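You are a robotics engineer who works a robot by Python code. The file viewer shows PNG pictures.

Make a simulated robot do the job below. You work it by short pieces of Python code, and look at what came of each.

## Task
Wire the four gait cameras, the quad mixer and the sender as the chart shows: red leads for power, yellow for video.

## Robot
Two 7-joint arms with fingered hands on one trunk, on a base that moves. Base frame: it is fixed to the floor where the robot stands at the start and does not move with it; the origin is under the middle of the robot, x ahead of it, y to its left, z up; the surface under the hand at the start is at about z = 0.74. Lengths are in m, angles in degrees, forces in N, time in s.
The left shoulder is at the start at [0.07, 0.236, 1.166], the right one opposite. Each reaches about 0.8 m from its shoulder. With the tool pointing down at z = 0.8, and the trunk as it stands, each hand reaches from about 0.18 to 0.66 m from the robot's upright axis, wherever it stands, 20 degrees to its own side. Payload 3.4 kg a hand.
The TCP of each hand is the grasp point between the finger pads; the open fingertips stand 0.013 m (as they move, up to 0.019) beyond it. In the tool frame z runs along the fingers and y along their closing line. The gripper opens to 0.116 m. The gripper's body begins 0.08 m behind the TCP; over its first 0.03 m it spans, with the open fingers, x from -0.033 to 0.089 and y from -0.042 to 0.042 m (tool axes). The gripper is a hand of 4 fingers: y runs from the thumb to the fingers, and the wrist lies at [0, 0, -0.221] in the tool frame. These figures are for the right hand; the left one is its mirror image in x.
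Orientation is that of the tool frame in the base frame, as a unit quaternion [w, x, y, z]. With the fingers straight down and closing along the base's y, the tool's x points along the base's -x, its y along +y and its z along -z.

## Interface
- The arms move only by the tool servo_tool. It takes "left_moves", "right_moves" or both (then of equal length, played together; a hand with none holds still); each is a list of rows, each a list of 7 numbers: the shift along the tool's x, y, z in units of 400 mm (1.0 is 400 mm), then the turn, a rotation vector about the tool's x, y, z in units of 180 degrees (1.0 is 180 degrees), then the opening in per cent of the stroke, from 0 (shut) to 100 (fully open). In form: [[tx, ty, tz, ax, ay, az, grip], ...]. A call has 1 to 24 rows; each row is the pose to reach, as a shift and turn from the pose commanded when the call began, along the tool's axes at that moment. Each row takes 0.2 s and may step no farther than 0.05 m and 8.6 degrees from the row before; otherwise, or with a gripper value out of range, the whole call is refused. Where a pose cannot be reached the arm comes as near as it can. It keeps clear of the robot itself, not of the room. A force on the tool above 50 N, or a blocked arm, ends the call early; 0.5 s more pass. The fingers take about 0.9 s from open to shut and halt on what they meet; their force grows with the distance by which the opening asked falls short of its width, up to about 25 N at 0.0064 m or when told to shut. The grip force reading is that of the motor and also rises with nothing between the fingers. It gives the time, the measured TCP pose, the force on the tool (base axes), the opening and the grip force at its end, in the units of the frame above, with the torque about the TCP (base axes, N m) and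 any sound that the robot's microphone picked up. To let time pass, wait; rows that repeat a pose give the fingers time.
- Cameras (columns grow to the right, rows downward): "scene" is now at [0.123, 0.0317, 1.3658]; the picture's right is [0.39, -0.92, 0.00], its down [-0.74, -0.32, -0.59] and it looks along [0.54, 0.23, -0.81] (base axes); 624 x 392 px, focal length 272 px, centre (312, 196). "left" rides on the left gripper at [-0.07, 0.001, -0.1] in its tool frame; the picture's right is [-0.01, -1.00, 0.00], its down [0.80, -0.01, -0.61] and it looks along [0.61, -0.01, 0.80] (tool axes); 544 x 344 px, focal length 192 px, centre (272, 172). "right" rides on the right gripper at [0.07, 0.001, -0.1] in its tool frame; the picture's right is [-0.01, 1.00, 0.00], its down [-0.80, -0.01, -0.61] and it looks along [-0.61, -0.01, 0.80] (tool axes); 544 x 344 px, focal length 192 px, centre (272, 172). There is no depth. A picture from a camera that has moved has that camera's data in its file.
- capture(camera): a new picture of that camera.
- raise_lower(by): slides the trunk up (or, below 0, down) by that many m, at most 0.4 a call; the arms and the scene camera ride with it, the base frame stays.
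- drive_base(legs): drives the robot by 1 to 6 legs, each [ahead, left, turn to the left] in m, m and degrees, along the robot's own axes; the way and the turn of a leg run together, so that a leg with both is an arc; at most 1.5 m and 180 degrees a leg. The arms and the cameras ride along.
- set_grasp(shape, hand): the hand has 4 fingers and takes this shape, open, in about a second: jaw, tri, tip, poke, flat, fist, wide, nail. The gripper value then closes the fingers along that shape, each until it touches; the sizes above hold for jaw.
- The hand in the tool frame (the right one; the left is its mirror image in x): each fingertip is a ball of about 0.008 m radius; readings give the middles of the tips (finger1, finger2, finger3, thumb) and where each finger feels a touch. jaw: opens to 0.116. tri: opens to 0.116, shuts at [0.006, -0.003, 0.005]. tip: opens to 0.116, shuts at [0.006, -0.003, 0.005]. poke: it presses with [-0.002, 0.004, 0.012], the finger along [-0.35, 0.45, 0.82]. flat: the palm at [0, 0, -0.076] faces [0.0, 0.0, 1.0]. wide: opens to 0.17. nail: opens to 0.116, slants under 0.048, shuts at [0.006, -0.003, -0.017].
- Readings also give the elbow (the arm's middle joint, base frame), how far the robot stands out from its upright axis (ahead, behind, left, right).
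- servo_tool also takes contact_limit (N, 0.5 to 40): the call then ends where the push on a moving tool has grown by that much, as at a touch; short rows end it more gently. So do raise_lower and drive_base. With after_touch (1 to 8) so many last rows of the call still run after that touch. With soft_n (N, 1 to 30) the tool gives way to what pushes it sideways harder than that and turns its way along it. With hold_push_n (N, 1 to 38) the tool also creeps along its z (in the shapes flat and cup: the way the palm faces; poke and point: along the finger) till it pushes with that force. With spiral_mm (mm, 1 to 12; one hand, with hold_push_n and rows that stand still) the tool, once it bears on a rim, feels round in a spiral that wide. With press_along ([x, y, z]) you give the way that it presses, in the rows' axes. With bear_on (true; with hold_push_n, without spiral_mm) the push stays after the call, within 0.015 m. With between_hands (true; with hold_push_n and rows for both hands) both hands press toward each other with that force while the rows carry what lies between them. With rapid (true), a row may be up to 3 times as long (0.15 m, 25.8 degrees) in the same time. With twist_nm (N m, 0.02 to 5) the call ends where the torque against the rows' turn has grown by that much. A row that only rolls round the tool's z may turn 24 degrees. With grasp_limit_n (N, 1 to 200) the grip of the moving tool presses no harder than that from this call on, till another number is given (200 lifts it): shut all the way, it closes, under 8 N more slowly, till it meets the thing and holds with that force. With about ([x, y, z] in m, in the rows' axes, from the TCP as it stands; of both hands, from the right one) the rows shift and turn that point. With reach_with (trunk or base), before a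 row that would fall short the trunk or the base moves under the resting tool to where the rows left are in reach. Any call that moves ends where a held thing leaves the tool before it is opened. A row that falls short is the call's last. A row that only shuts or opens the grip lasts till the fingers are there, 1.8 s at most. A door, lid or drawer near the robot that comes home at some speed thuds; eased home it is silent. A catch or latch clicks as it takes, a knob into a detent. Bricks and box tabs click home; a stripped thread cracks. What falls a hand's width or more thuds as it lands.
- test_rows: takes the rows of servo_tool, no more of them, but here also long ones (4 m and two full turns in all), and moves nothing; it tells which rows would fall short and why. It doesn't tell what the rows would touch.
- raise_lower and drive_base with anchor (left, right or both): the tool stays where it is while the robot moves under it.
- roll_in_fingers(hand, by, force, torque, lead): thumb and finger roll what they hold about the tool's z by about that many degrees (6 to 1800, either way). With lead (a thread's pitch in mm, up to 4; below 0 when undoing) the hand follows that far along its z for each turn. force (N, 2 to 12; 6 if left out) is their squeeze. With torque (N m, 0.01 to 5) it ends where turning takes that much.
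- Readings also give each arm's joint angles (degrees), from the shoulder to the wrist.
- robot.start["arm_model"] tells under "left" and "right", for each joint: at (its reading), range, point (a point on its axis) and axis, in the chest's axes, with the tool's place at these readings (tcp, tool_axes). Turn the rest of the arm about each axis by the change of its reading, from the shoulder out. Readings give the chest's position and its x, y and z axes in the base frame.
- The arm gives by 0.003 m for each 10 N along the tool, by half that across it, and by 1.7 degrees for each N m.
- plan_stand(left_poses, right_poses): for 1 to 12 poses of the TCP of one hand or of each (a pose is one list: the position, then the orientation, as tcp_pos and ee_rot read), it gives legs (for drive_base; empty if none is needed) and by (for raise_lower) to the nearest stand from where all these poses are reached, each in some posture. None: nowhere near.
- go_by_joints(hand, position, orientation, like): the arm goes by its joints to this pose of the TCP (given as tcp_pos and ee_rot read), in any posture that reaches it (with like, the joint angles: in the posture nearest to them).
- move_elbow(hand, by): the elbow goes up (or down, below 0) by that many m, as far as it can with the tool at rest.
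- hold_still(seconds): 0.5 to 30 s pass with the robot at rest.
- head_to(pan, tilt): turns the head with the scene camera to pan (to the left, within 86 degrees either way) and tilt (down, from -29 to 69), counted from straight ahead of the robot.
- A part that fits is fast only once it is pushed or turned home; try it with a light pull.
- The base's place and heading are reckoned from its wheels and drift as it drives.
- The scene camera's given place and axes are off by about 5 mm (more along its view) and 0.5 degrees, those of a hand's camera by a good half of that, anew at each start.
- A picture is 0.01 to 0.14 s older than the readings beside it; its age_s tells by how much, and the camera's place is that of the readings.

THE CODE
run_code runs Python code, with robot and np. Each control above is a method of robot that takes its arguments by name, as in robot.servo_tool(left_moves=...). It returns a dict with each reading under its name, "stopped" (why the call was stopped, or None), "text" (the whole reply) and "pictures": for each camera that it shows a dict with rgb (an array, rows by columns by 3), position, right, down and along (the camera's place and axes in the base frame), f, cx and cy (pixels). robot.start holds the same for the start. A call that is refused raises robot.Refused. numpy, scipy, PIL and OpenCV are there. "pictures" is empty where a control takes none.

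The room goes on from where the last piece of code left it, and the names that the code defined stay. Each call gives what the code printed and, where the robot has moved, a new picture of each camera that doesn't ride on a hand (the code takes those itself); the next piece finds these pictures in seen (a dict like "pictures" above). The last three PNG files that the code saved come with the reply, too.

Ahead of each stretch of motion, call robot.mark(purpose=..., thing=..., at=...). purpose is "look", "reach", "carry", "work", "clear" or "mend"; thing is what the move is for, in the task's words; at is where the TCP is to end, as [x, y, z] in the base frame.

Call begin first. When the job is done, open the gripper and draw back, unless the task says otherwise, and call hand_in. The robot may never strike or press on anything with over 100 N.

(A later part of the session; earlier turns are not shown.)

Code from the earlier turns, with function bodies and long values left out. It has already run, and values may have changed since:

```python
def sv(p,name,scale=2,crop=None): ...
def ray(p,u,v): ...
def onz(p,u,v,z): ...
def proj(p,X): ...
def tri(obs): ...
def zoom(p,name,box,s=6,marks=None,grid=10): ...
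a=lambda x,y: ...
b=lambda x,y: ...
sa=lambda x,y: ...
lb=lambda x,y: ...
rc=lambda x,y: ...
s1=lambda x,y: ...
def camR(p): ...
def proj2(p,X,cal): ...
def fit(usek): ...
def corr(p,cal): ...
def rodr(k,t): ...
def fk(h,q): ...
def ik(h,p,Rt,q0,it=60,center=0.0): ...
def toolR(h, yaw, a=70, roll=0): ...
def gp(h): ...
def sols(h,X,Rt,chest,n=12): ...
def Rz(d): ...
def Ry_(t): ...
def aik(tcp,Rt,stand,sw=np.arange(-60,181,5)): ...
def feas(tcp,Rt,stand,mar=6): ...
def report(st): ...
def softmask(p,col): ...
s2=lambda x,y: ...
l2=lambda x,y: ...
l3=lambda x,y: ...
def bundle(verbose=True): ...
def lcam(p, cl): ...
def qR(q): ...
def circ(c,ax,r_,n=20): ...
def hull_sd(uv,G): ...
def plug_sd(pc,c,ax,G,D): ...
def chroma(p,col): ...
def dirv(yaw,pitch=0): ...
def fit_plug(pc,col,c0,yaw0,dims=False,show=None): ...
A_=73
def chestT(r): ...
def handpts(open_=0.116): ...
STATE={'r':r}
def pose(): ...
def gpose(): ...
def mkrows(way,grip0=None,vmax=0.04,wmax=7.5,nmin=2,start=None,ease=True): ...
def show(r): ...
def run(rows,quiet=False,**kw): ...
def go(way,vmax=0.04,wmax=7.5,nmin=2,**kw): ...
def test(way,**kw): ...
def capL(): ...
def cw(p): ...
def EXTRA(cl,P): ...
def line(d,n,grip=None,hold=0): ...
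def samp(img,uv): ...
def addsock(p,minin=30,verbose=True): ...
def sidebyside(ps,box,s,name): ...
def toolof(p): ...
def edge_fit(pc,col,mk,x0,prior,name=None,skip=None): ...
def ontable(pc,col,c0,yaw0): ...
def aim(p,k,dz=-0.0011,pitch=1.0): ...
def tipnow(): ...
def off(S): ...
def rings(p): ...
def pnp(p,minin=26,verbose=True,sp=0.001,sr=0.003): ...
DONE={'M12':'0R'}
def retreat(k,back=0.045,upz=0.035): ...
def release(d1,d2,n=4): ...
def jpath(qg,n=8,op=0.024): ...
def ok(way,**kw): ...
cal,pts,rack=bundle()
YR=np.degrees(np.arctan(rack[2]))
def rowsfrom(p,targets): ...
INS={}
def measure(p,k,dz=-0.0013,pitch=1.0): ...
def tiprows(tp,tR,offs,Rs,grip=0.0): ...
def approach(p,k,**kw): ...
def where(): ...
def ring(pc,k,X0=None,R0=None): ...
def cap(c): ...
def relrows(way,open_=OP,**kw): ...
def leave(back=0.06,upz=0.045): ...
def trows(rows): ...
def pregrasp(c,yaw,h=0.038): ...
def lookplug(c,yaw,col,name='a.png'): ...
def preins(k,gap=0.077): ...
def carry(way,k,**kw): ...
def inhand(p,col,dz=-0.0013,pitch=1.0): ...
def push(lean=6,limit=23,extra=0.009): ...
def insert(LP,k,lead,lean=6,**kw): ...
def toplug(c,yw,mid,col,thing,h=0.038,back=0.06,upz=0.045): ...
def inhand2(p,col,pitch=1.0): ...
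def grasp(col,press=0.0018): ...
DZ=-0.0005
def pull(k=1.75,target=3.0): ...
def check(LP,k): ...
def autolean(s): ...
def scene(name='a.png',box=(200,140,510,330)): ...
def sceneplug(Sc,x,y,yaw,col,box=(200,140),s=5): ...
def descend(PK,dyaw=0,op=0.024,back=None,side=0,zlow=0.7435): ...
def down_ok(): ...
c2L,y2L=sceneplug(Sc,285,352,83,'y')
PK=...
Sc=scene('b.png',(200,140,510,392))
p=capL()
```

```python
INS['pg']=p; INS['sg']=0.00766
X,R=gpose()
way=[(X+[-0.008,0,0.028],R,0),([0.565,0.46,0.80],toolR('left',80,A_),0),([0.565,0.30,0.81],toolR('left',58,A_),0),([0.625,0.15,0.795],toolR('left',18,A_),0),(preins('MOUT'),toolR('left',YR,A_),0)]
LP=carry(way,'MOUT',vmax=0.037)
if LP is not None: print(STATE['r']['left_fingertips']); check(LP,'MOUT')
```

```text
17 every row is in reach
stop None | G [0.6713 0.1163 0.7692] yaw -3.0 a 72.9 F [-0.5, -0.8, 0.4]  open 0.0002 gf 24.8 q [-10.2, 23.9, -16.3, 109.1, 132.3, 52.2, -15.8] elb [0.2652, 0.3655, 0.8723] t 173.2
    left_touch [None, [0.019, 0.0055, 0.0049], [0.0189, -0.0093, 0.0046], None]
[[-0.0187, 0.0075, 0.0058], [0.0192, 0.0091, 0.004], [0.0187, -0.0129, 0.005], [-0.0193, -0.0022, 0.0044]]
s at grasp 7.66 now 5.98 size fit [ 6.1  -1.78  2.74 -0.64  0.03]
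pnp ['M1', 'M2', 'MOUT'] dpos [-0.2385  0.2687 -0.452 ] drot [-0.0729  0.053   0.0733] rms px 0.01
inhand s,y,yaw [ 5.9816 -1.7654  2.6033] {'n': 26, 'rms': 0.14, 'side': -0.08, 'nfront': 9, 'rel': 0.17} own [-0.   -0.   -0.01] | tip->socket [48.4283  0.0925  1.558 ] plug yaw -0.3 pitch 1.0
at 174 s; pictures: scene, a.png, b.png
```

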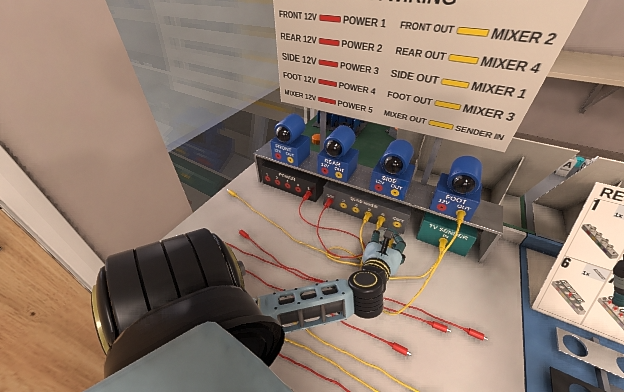

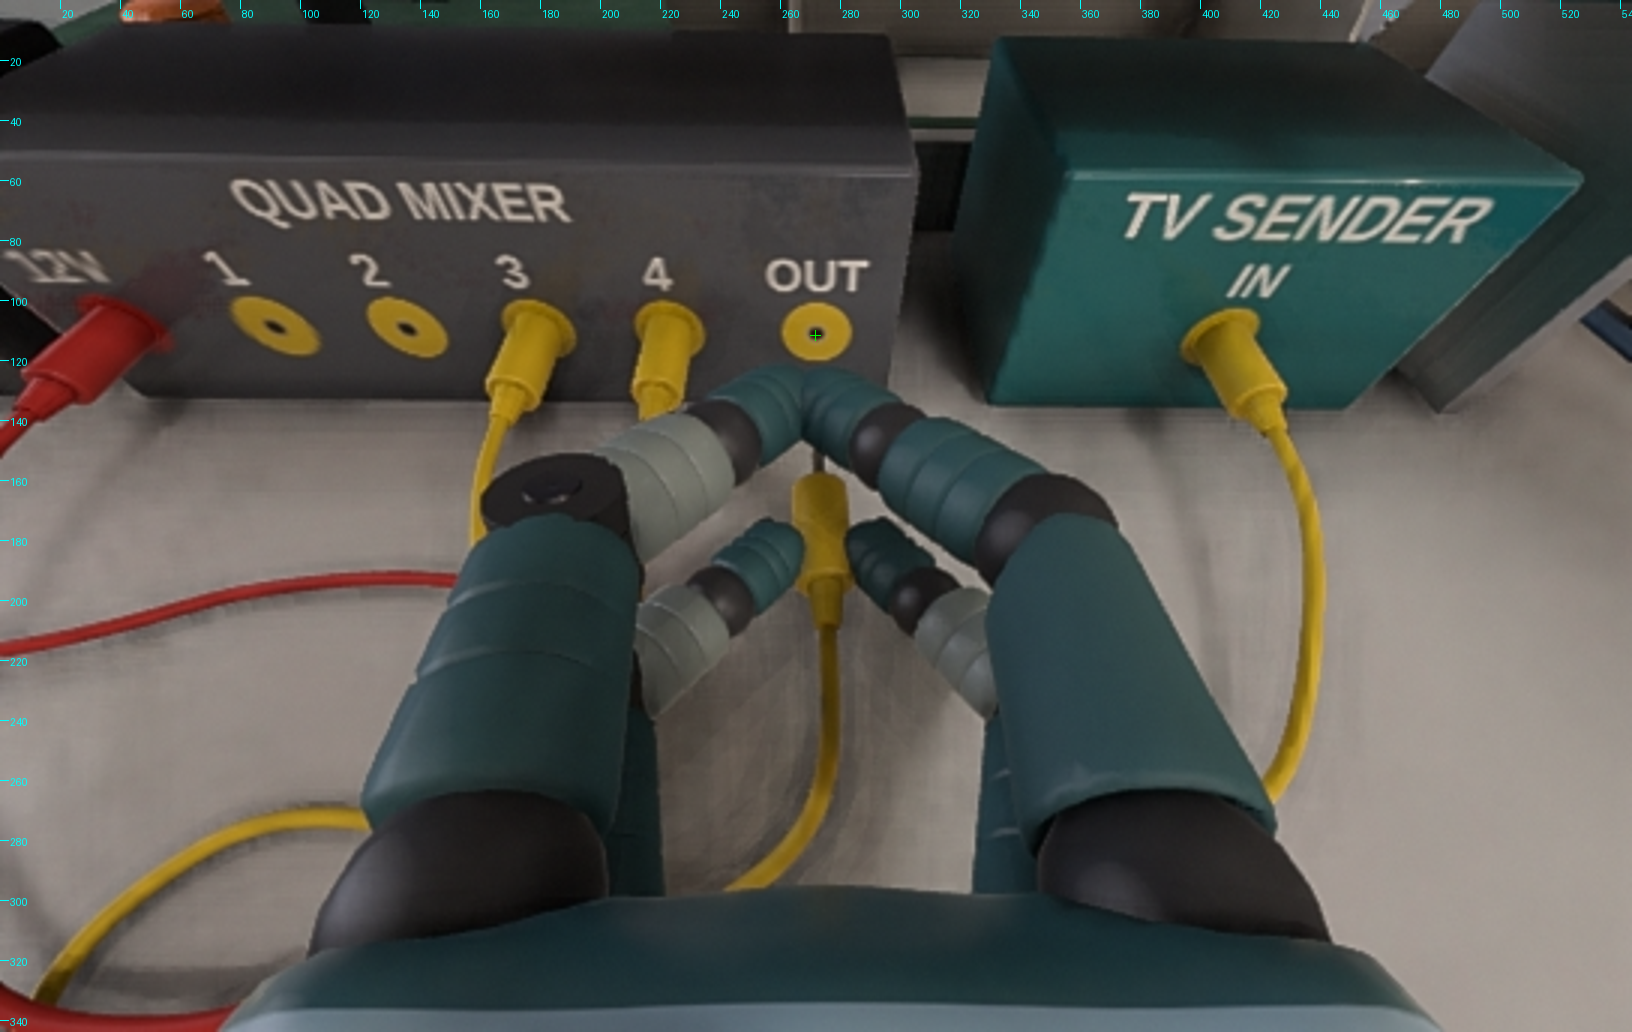

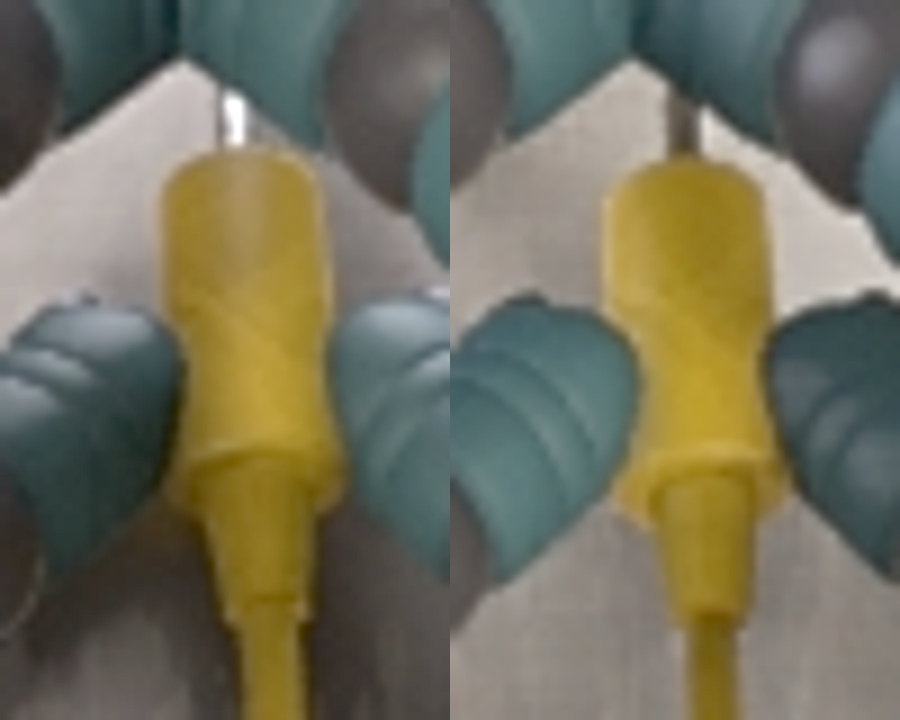

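```python
ln=autolean(0.0073); print(ln)
insert(LP,'MOUT','2L',lean=ln,dz=-0.0027); Sc=scene(box=(200,140,510,392))
```

```text
6.351250000000006
pnp ['M1', 'M2', 'MOUT'] dpos [-0.2385  0.2687 -0.452 ] drot [-0.0729  0.053   0.0733] rms px 0.01
inhand s,y,yaw [ 7.8021 -1.9029  2.5253] {'n': 26, 'rms': 0.17, 'side': -0.22, 'nfront': 9, 'rel': -0.04} own [-0.   -0.   -0.01] | tip->socket [46.6062  0.1868  3.725 ] plug yaw -0.4 pitch 1.0
stop None | G [0.7135 0.1167 0.7723] yaw -6.1 a 72.9 F [-0.6, -0.1, 1.0]  open 0.0002 gf 25.4 q [-4.3, 27.2, -15.0, 103.1, 139.5, 46.5, -18.3] elb [0.2962, 0.3624, 0.8806] t 177.0
    left_touch [None, [0.0185, 0.005, 0.0042], [0.0193, -0.009, 0.0054], None]
pnp ['M1', 'M2'] dpos [-0.3105 -0.6695 -0.2442] drot [-0.0408  0.0319  0.0283] rms px 0.02
   tip->socket [4.1412 0.1454 0.5488]
stop None | G [0.7307 0.1161 0.7723] yaw -5.9 a 78.6 F [-19.3, 3.5, 0.6] [-17.66, 2.98, -0.02] open 0.0002 gf 25.7 q [-2.4, 24.5, -14.6, 96.3, 127.6, 41.0, -9.7] elb [0.296, 0.3493, 0.8769] t 179.8
    left_touch [None, [0.0187, 0.0047, 0.0041], [0.0195, -0.009, 0.005], None]
    heard snap
   moment [0.06, 0.23, 0.04]
pnp ['M1', 'M2'] dpos [-0.6643 -0.3832  0.5237] drot [0.0461 0.0052 0.1158] rms px 0.04
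   tip->socket [-12.8712   0.1178  -2.5604]
NOT SURE 0.012871156184543748 19.45855891370678
at 180 s; pictures: scene, b.png, a.png
```

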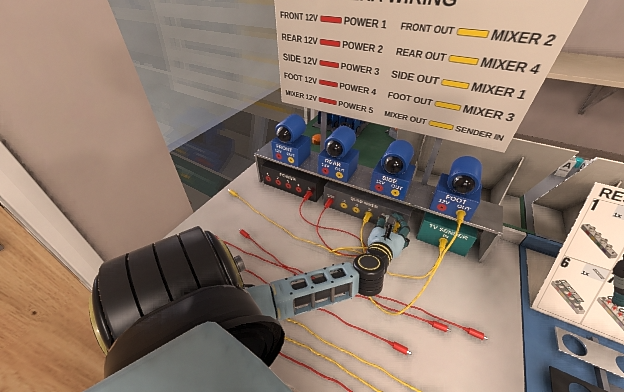

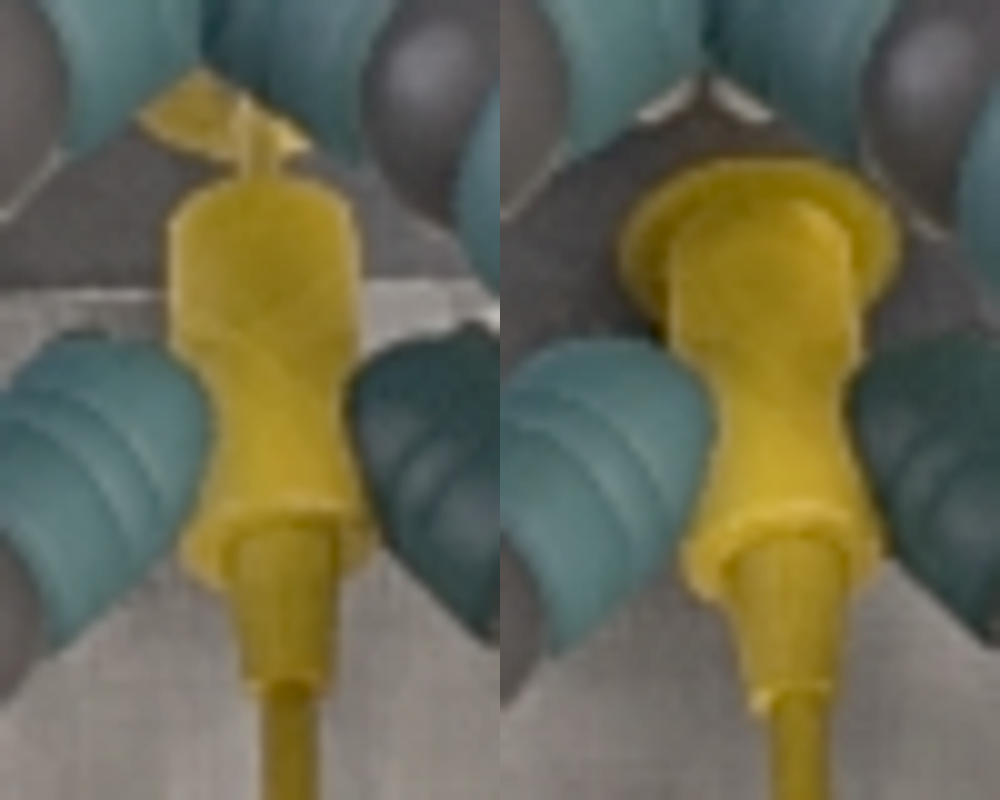

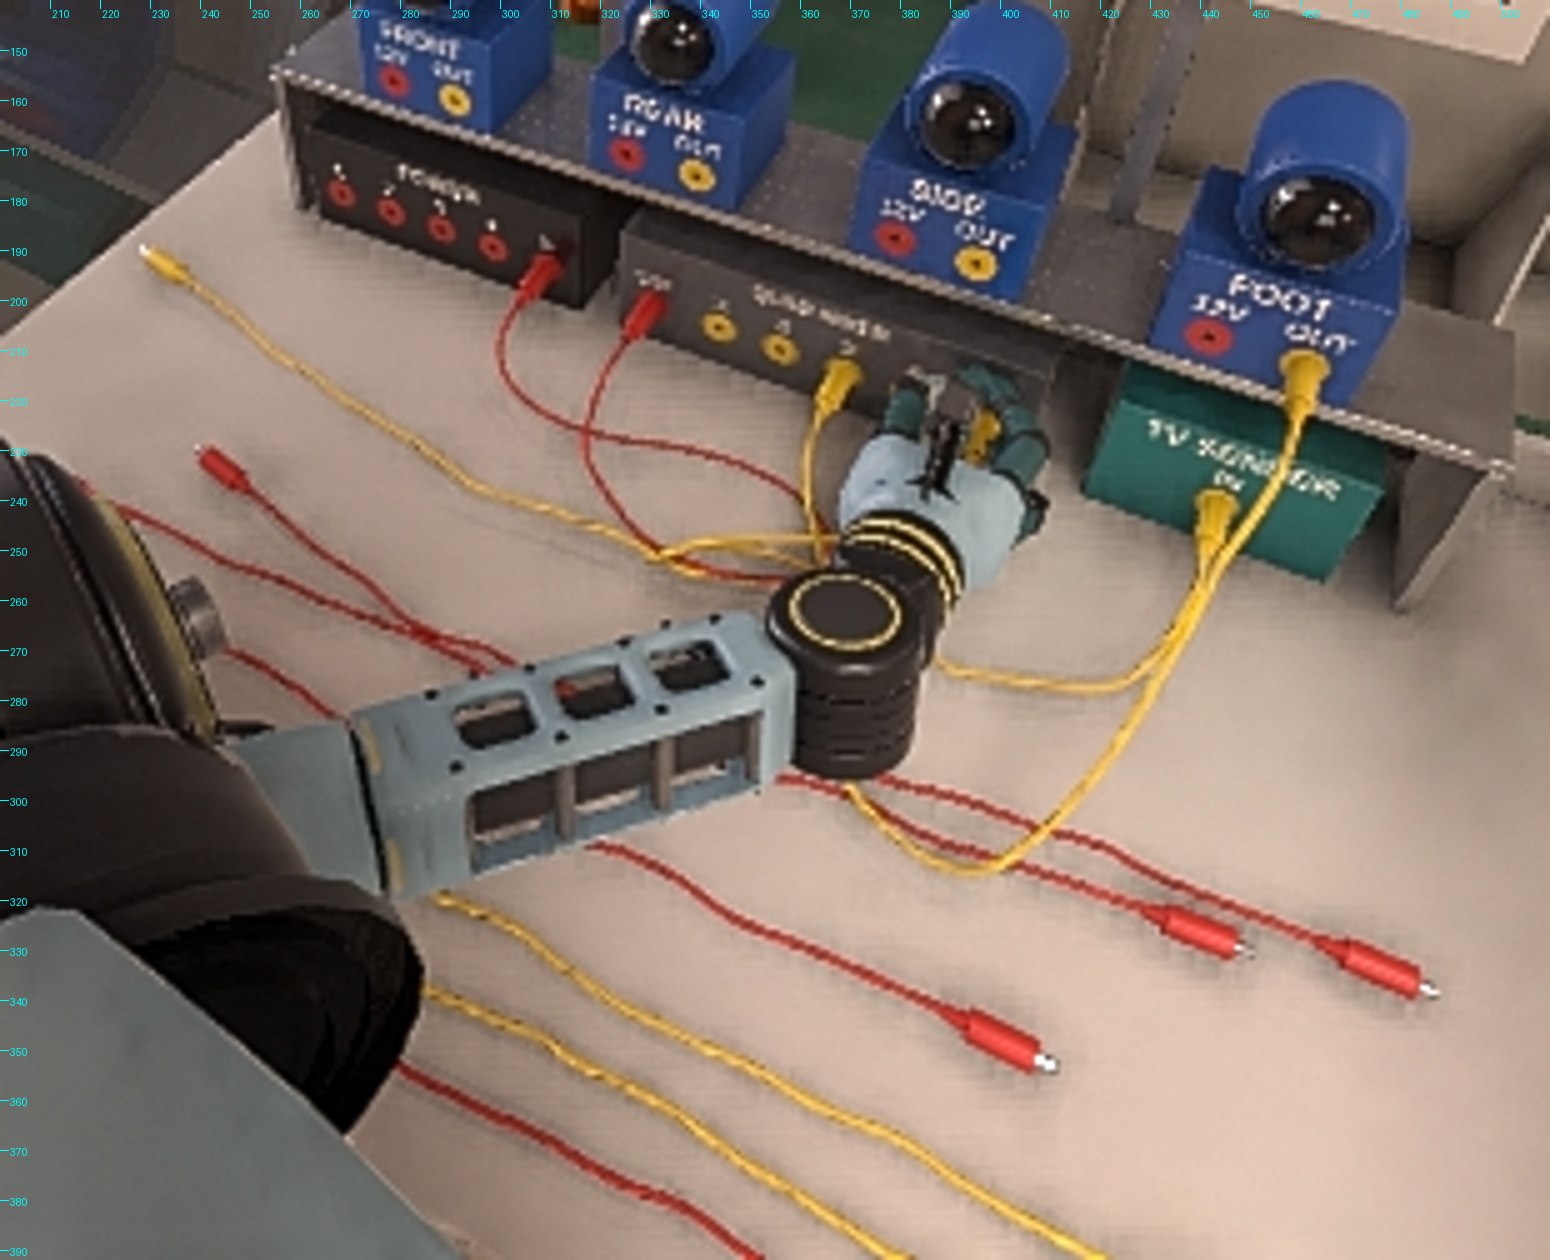

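```python
f=pull(); print('PULL',f); where()
PK=None
if f>1.0:
    c4R,y4R=sceneplug(Sc,1378,972,-92,'r')
    PK=toplug(pts['4R'],y4R,[([0.61,0.09,0.86],toolR('left',-30,A_),0.025),([0.535,-0.03,0.87],toolR('left',-80,A_),0.025),([0.531,-0.09,0.82],toolR('left',-92,A_),0.025)],'r','second red lead',upz=0.06) if False else None
    # where does the hanging FOOT OUT cord run?
    for x,y in [(1290,440),(1275,480),(1215,590),(1150,690),(1090,780),(1030,840),(970,872),(900,850),(850,790)]:
        o,d=ray(Sc,200+x/5,140+y/5); print([np.round(o+d*(z-o[2])/d[2],3) for z in (0.745,0.78,0.82,0.86)])
R3=cap('right'); sv(R3,'c.png',2.5)
```

```text
stop None | G [0.7291 0.1152 0.7731] yaw -5.9 a 79.1 F [4.0, 0.7, -0.6] [2.27, 1.37, 0.68] open 0.0002 gf 25.2 q [-3.4, 24.3, -14.4, 97.5, 126.1, 41.2, -8.9] elb [0.2931, 0.3506, 0.8761] t 180.7
    left_touch [None, [0.0196, 0.0053, 0.004], [0.0186, -0.0088, 0.0053], None]
PULL 3.9572099082978895
pnp ['M1', 'M2'] dpos [ 0.2593 -0.4028 -0.2461] drot [-0.0562  0.0005 -0.0253] rms px 0.01
   tip->socket [-10.9092   0.6413  -3.5109]
scene plug [ 0.5325 -0.1049  0.745 ] -92.1 0.15
[array([ 0.837, -0.052,  0.745]), array([ 0.798, -0.043,  0.78 ]), array([ 0.754, -0.032,  0.82 ]), array([ 0.709, -0.021,  0.86 ])]
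[array([ 0.801, -0.046,  0.745]), array([ 0.764, -0.037,  0.78 ]), array([ 0.722, -0.027,  0.82 ]), array([ 0.68 , -0.016,  0.86 ])]
[array([ 0.706, -0.023,  0.745]), array([ 0.675, -0.015,  0.78 ]), array([ 0.639, -0.006,  0.82 ]), array([0.603, 0.003, 0.86 ])]
[array([0.63 , 0.001, 0.745]), array([0.603, 0.007, 0.78 ]), array([0.572, 0.014, 0.82 ]), array([0.541, 0.021, 0.86 ])]
[array([0.568, 0.02 , 0.745]), array([0.544, 0.025, 0.78 ]), array([0.518, 0.031, 0.82 ]), array([0.491, 0.037, 0.86 ])]
[array([0.526, 0.04 , 0.745]), array([0.505, 0.044, 0.78 ]), array([0.482, 0.049, 0.82 ]), array([0.458, 0.053, 0.86 ])]
[array([0.5  , 0.062, 0.745]), array([0.481, 0.064, 0.78 ]), array([0.458, 0.067, 0.82 ]), array([0.436, 0.071, 0.86 ])]
[array([0.496, 0.092, 0.745]), array([0.477, 0.093, 0.78 ]), array([0.455, 0.094, 0.82 ]), array([0.434, 0.095, 0.86 ])]
[array([0.515, 0.121, 0.745]), array([0.495, 0.12 , 0.78 ]), array([0.472, 0.119, 0.82 ]), array([0.448, 0.119, 0.86 ])]
at 181 s; pictures: scene, c.png
```

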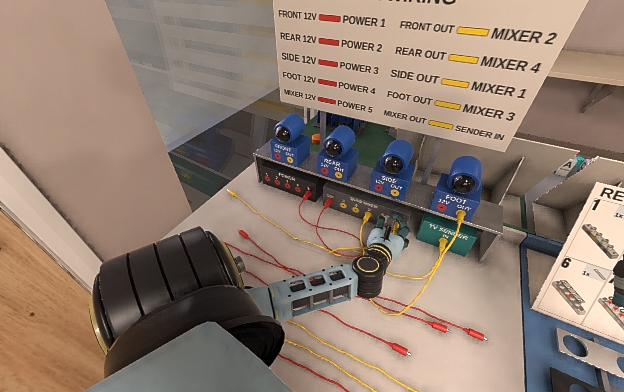

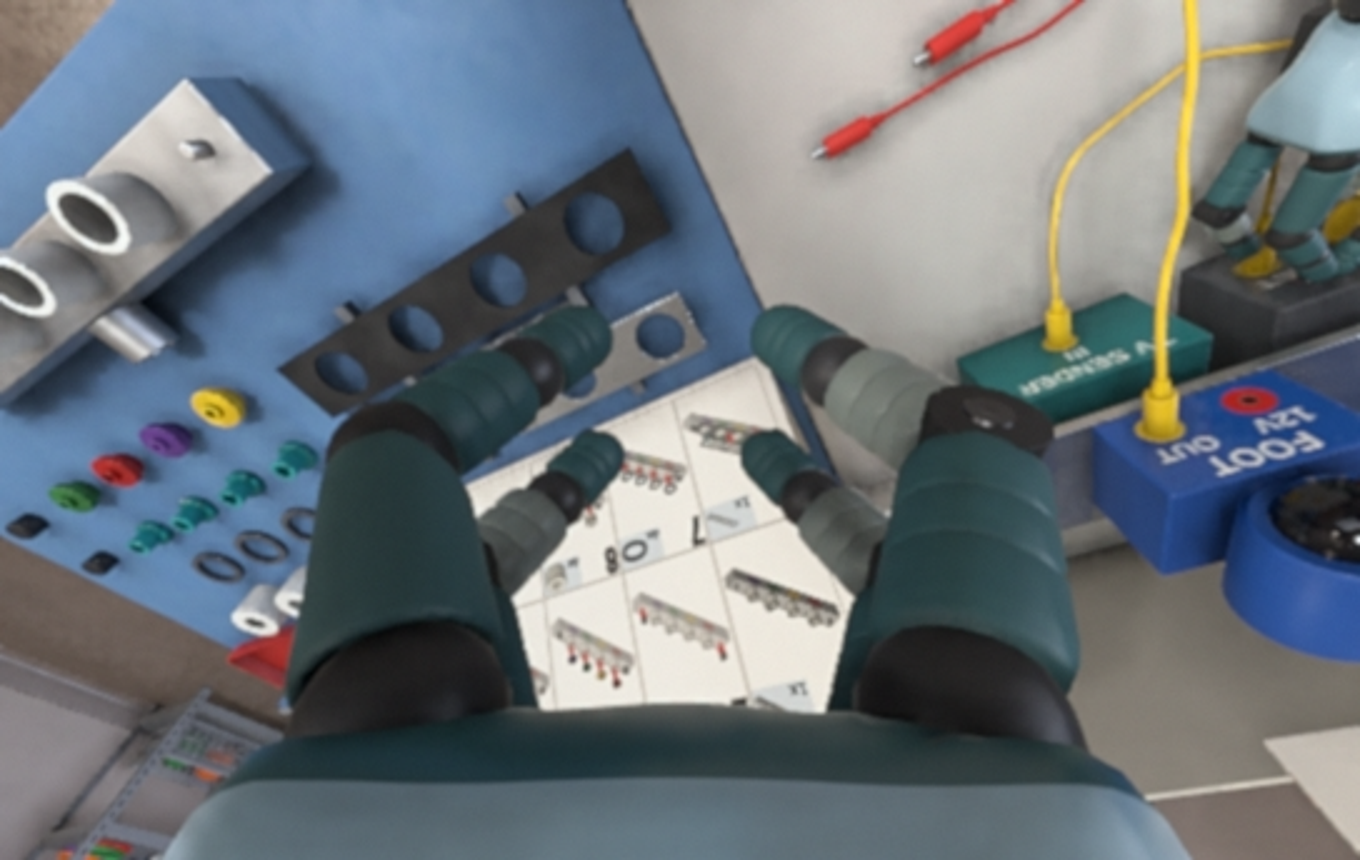

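```python
import inspect
Sc=scene(name='a.png',box=(200,140,510,392))
print(DONE)
```

```text
{'M12': '0R', 'P5': '0L', 'M4': '1R', 'SEND': '2R', 'M3': '3R', 'FOOTOUT': '3L', 'MOUT': '2L'}
at 181 s; pictures: a.png
```

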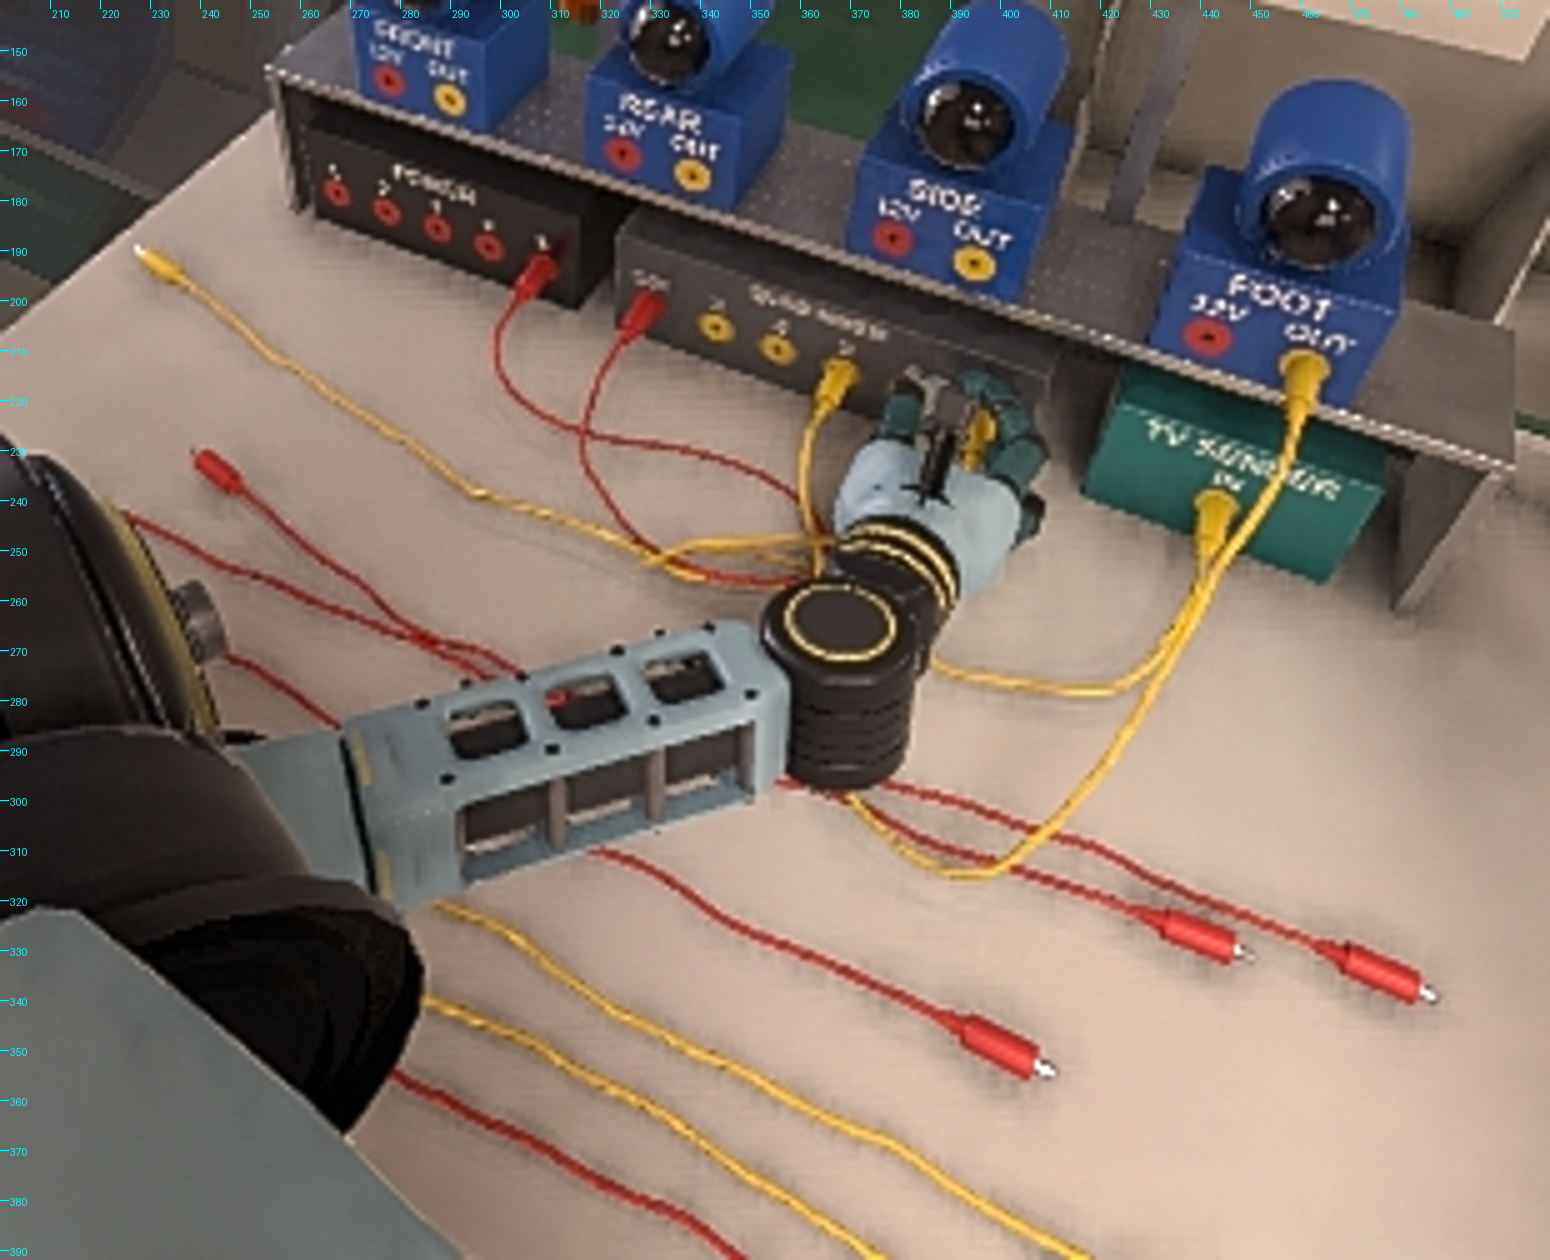

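```python
c,yw=sceneplug(Sc,1385,975,-92,'r')
sceneplug(Sc,1200,938,-88,'r'); sceneplug(Sc,160,267,70,'y'); sceneplug(Sc,215,470,70,'r')
```

```text
scene plug [ 0.5325 -0.1046  0.745 ] -92.4 0.16
scene plug [ 0.5163 -0.0336  0.745 ] -88.2 0.17
scene plug [0.6818 0.6405 0.745 ] 73.3 0.15
scene plug [0.5511 0.502  0.745 ] 74.2 0.16
at 181 s; pictures: none, as the robot has not moved
```

```python
PK=toplug(c,yw,[([0.61,0.09,0.86],toolR('left',-30,A_),.025),([0.535,-0.03,0.87],toolR('left',-80,A_),.025),([0.531,-0.09,0.82],toolR('left',-92,A_),.025)],'r','red lead for FOOT 12V',upz=0.06)
```

```text
18 every row is in reach
stop None | G [ 0.5314 -0.0952  0.7833] yaw -92.3 a 73.0 F [0.1, -0.2, -0.3]  open 0.0245 gf 0.0 q [32.1, 51.5, -62.8, 96.2, 140.8, -19.4, -3.2] elb [0.4253, 0.3809, 0.9718] t 184.9
plug [ 0.5329 -0.1061  0.745 ] -92.3 {'n': 41, 'rms': 0.13, 'side': -0.01, 'nfront': 9, 'rel': -0.18} | coarse [ 0.5331 -0.1053  0.745 ] -91.8 G [ 0.5308 -0.0965  0.783 ]
at 185 s; pictures: scene, a.png
```

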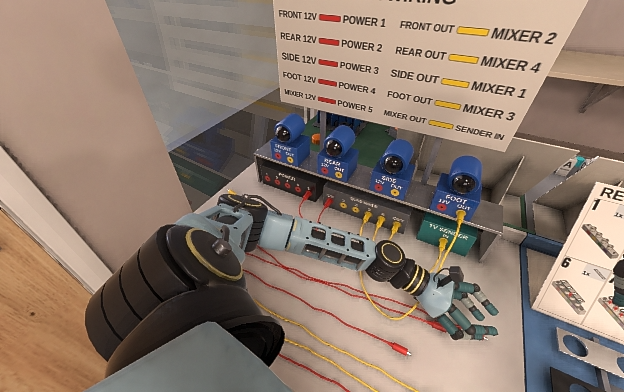

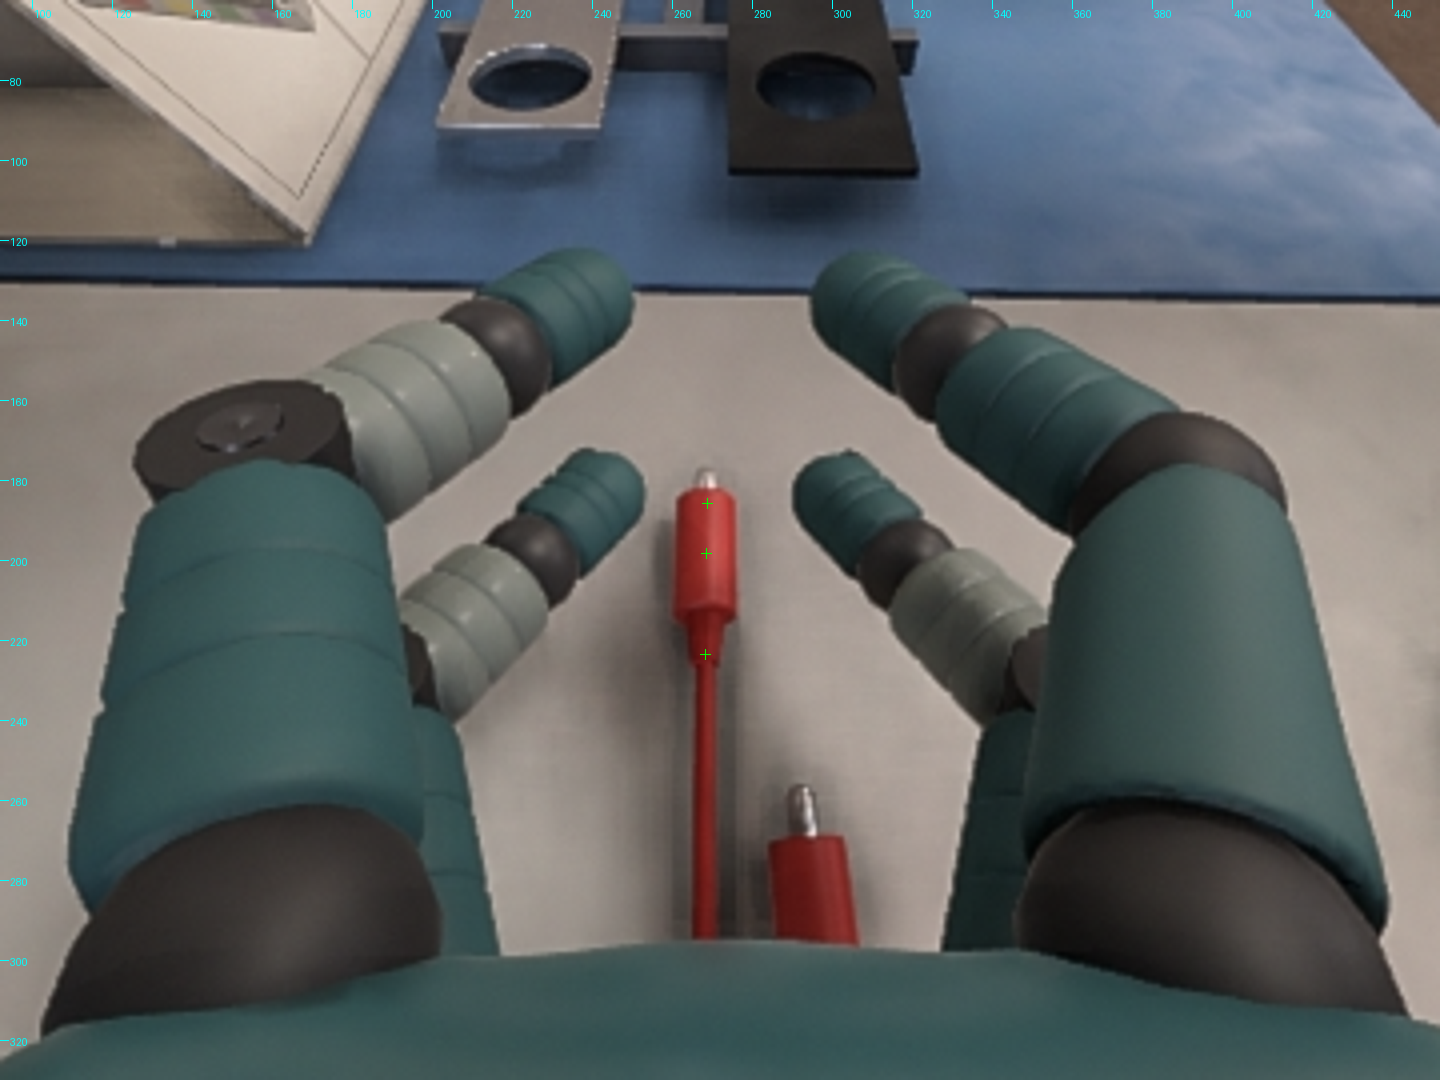

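```python
r=descend(PK)
if down_ok(): print(grasp('r'))
zoom(capL(),'a.png',(92,60,452,330),3)
Sc=scene(name='b.png',box=(300,180,530,392))
```

```text
stop stopped in row 10 (left hand): the force on the tool changed by as much as was asked; the commanded pose now lies on the row's line, as far along as the tool got | G [ 0.5343 -0.0965  0.7472] yaw -92.3 a 72.9 F [-0.6, -0.1, 0.4]  open 0.0237 gf 0.1 q [26.1, 45.5, -57.0, 88.3, 138.2, -24.1, -6.6] elb [0.4102, 0.3651, 0.9468] t 188.1
    left_touch [None, [0.0258, 0.0196, 0.007], None, None]
    stopped in row 10 (left hand) the force on the tool changed by as much as was asked; the commanded pose now lies on the row's line, as far along as the tool got
stop None | G [ 0.5344 -0.0968  0.7468] yaw -92.3 a 73.0 F [-0.1, 0.5, 3.7]  open 0.0035 gf 24.9 q [25.8, 45.2, -56.5, 88.0, 138.3, -24.3, -7.2] elb [0.4108, 0.3667, 0.9462] t 189.8
    left_touch [None, [0.0192, 0.0081, 0.0053], [0.0191, -0.0051, 0.0053], None]
   tips [[-0.0188, 0.0048, 0.0028], [0.019, 0.0118, 0.0044], [0.0188, -0.0105, 0.0047], [-0.0192, -0.0041, 0.0021]]
   inhand [ 8.3355  0.5305 -0.2093] {'n': 29, 'rms': 0.22, 'side': -0.08, 'nfront': 9, 'rel': -0.35} [ 6.17  0.62 -0.4   2.04 -0.12]
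True
at 190 s; pictures: scene, a.png, b.png
```

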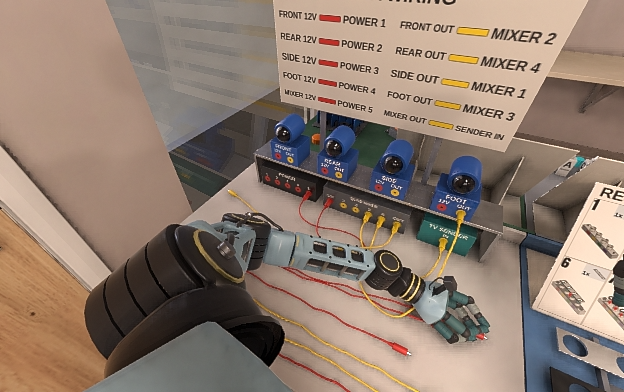

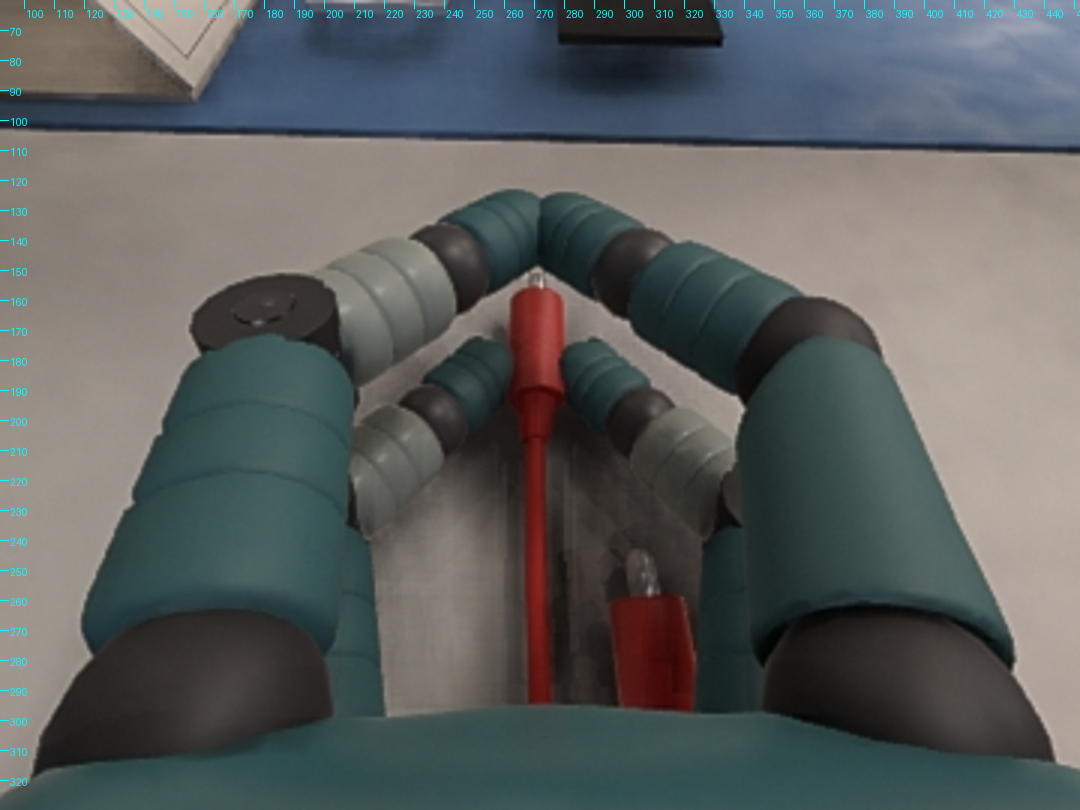

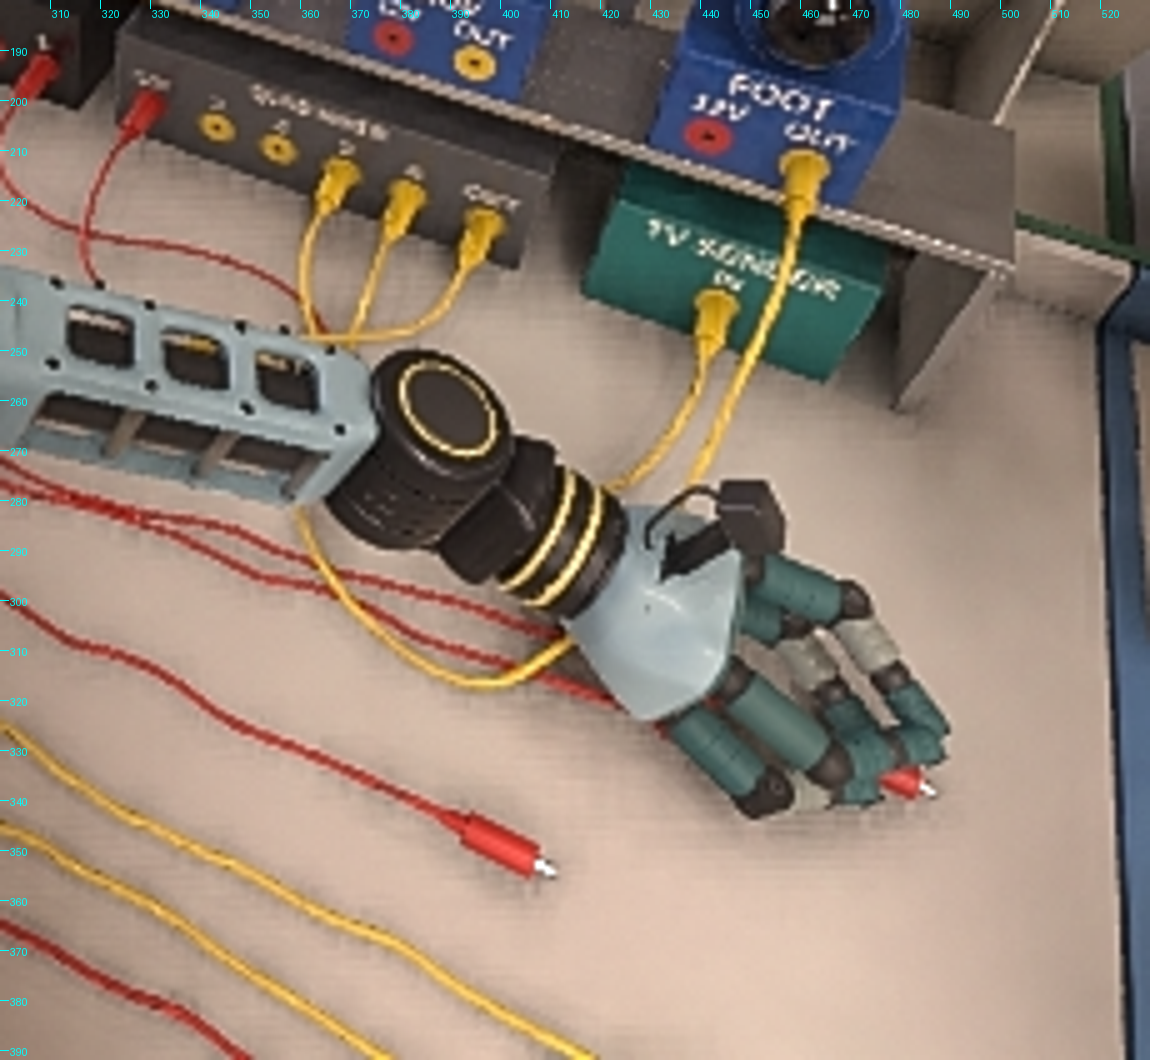

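```python
X,R=gpose(); k='FOOT12'
way=[(X+[0,0,0.028],R,0),([0.49,-0.055,0.815],toolR('left',-60,A_),0),([0.535,0.005,0.875],toolR('left',-24,A_),0),(preins(k),toolR('left',YR,A_),0)]
LP=carry(way,k,vmax=0.04)
if LP is not None: check(LP,k)
```

```text
15 every row is in reach
stop None | G [0.6664 0.0285 0.8775] yaw -3.3 a 72.8 F [0.0, 1.2, -0.2]  open 0.0035 gf 25.0 q [31.8, 42.5, -56.2, 115.3, 157.0, 87.0, -7.1] elb [0.4234, 0.3481, 0.9508] t 193.3
    left_touch [None, [0.0192, 0.0069, 0.0044], [0.0192, -0.006, 0.0044], None]
s at grasp 8.34 now 9.06 size fit [10.29  0.47  0.1  -1.96  0.03]
pnp ['M1', 'M2', 'SIDE12', 'SIDEOUT', 'FOOT12'] dpos [-1.3852  0.5662  0.1603] drot [-0.0924  0.1236  0.0646] rms px 0.16
inhand s,y,yaw [9.0567 0.4994 0.0099] {'n': 17, 'rms': 0.05, 'side': nan, 'nfront': 9, 'rel': -0.02} own [-0.   -0.08  0.08] | tip->socket [46.675  -0.1048  2.3574] plug yaw -3.2 pitch 0.7
at 193 s; pictures: scene, a.png, b.png
```

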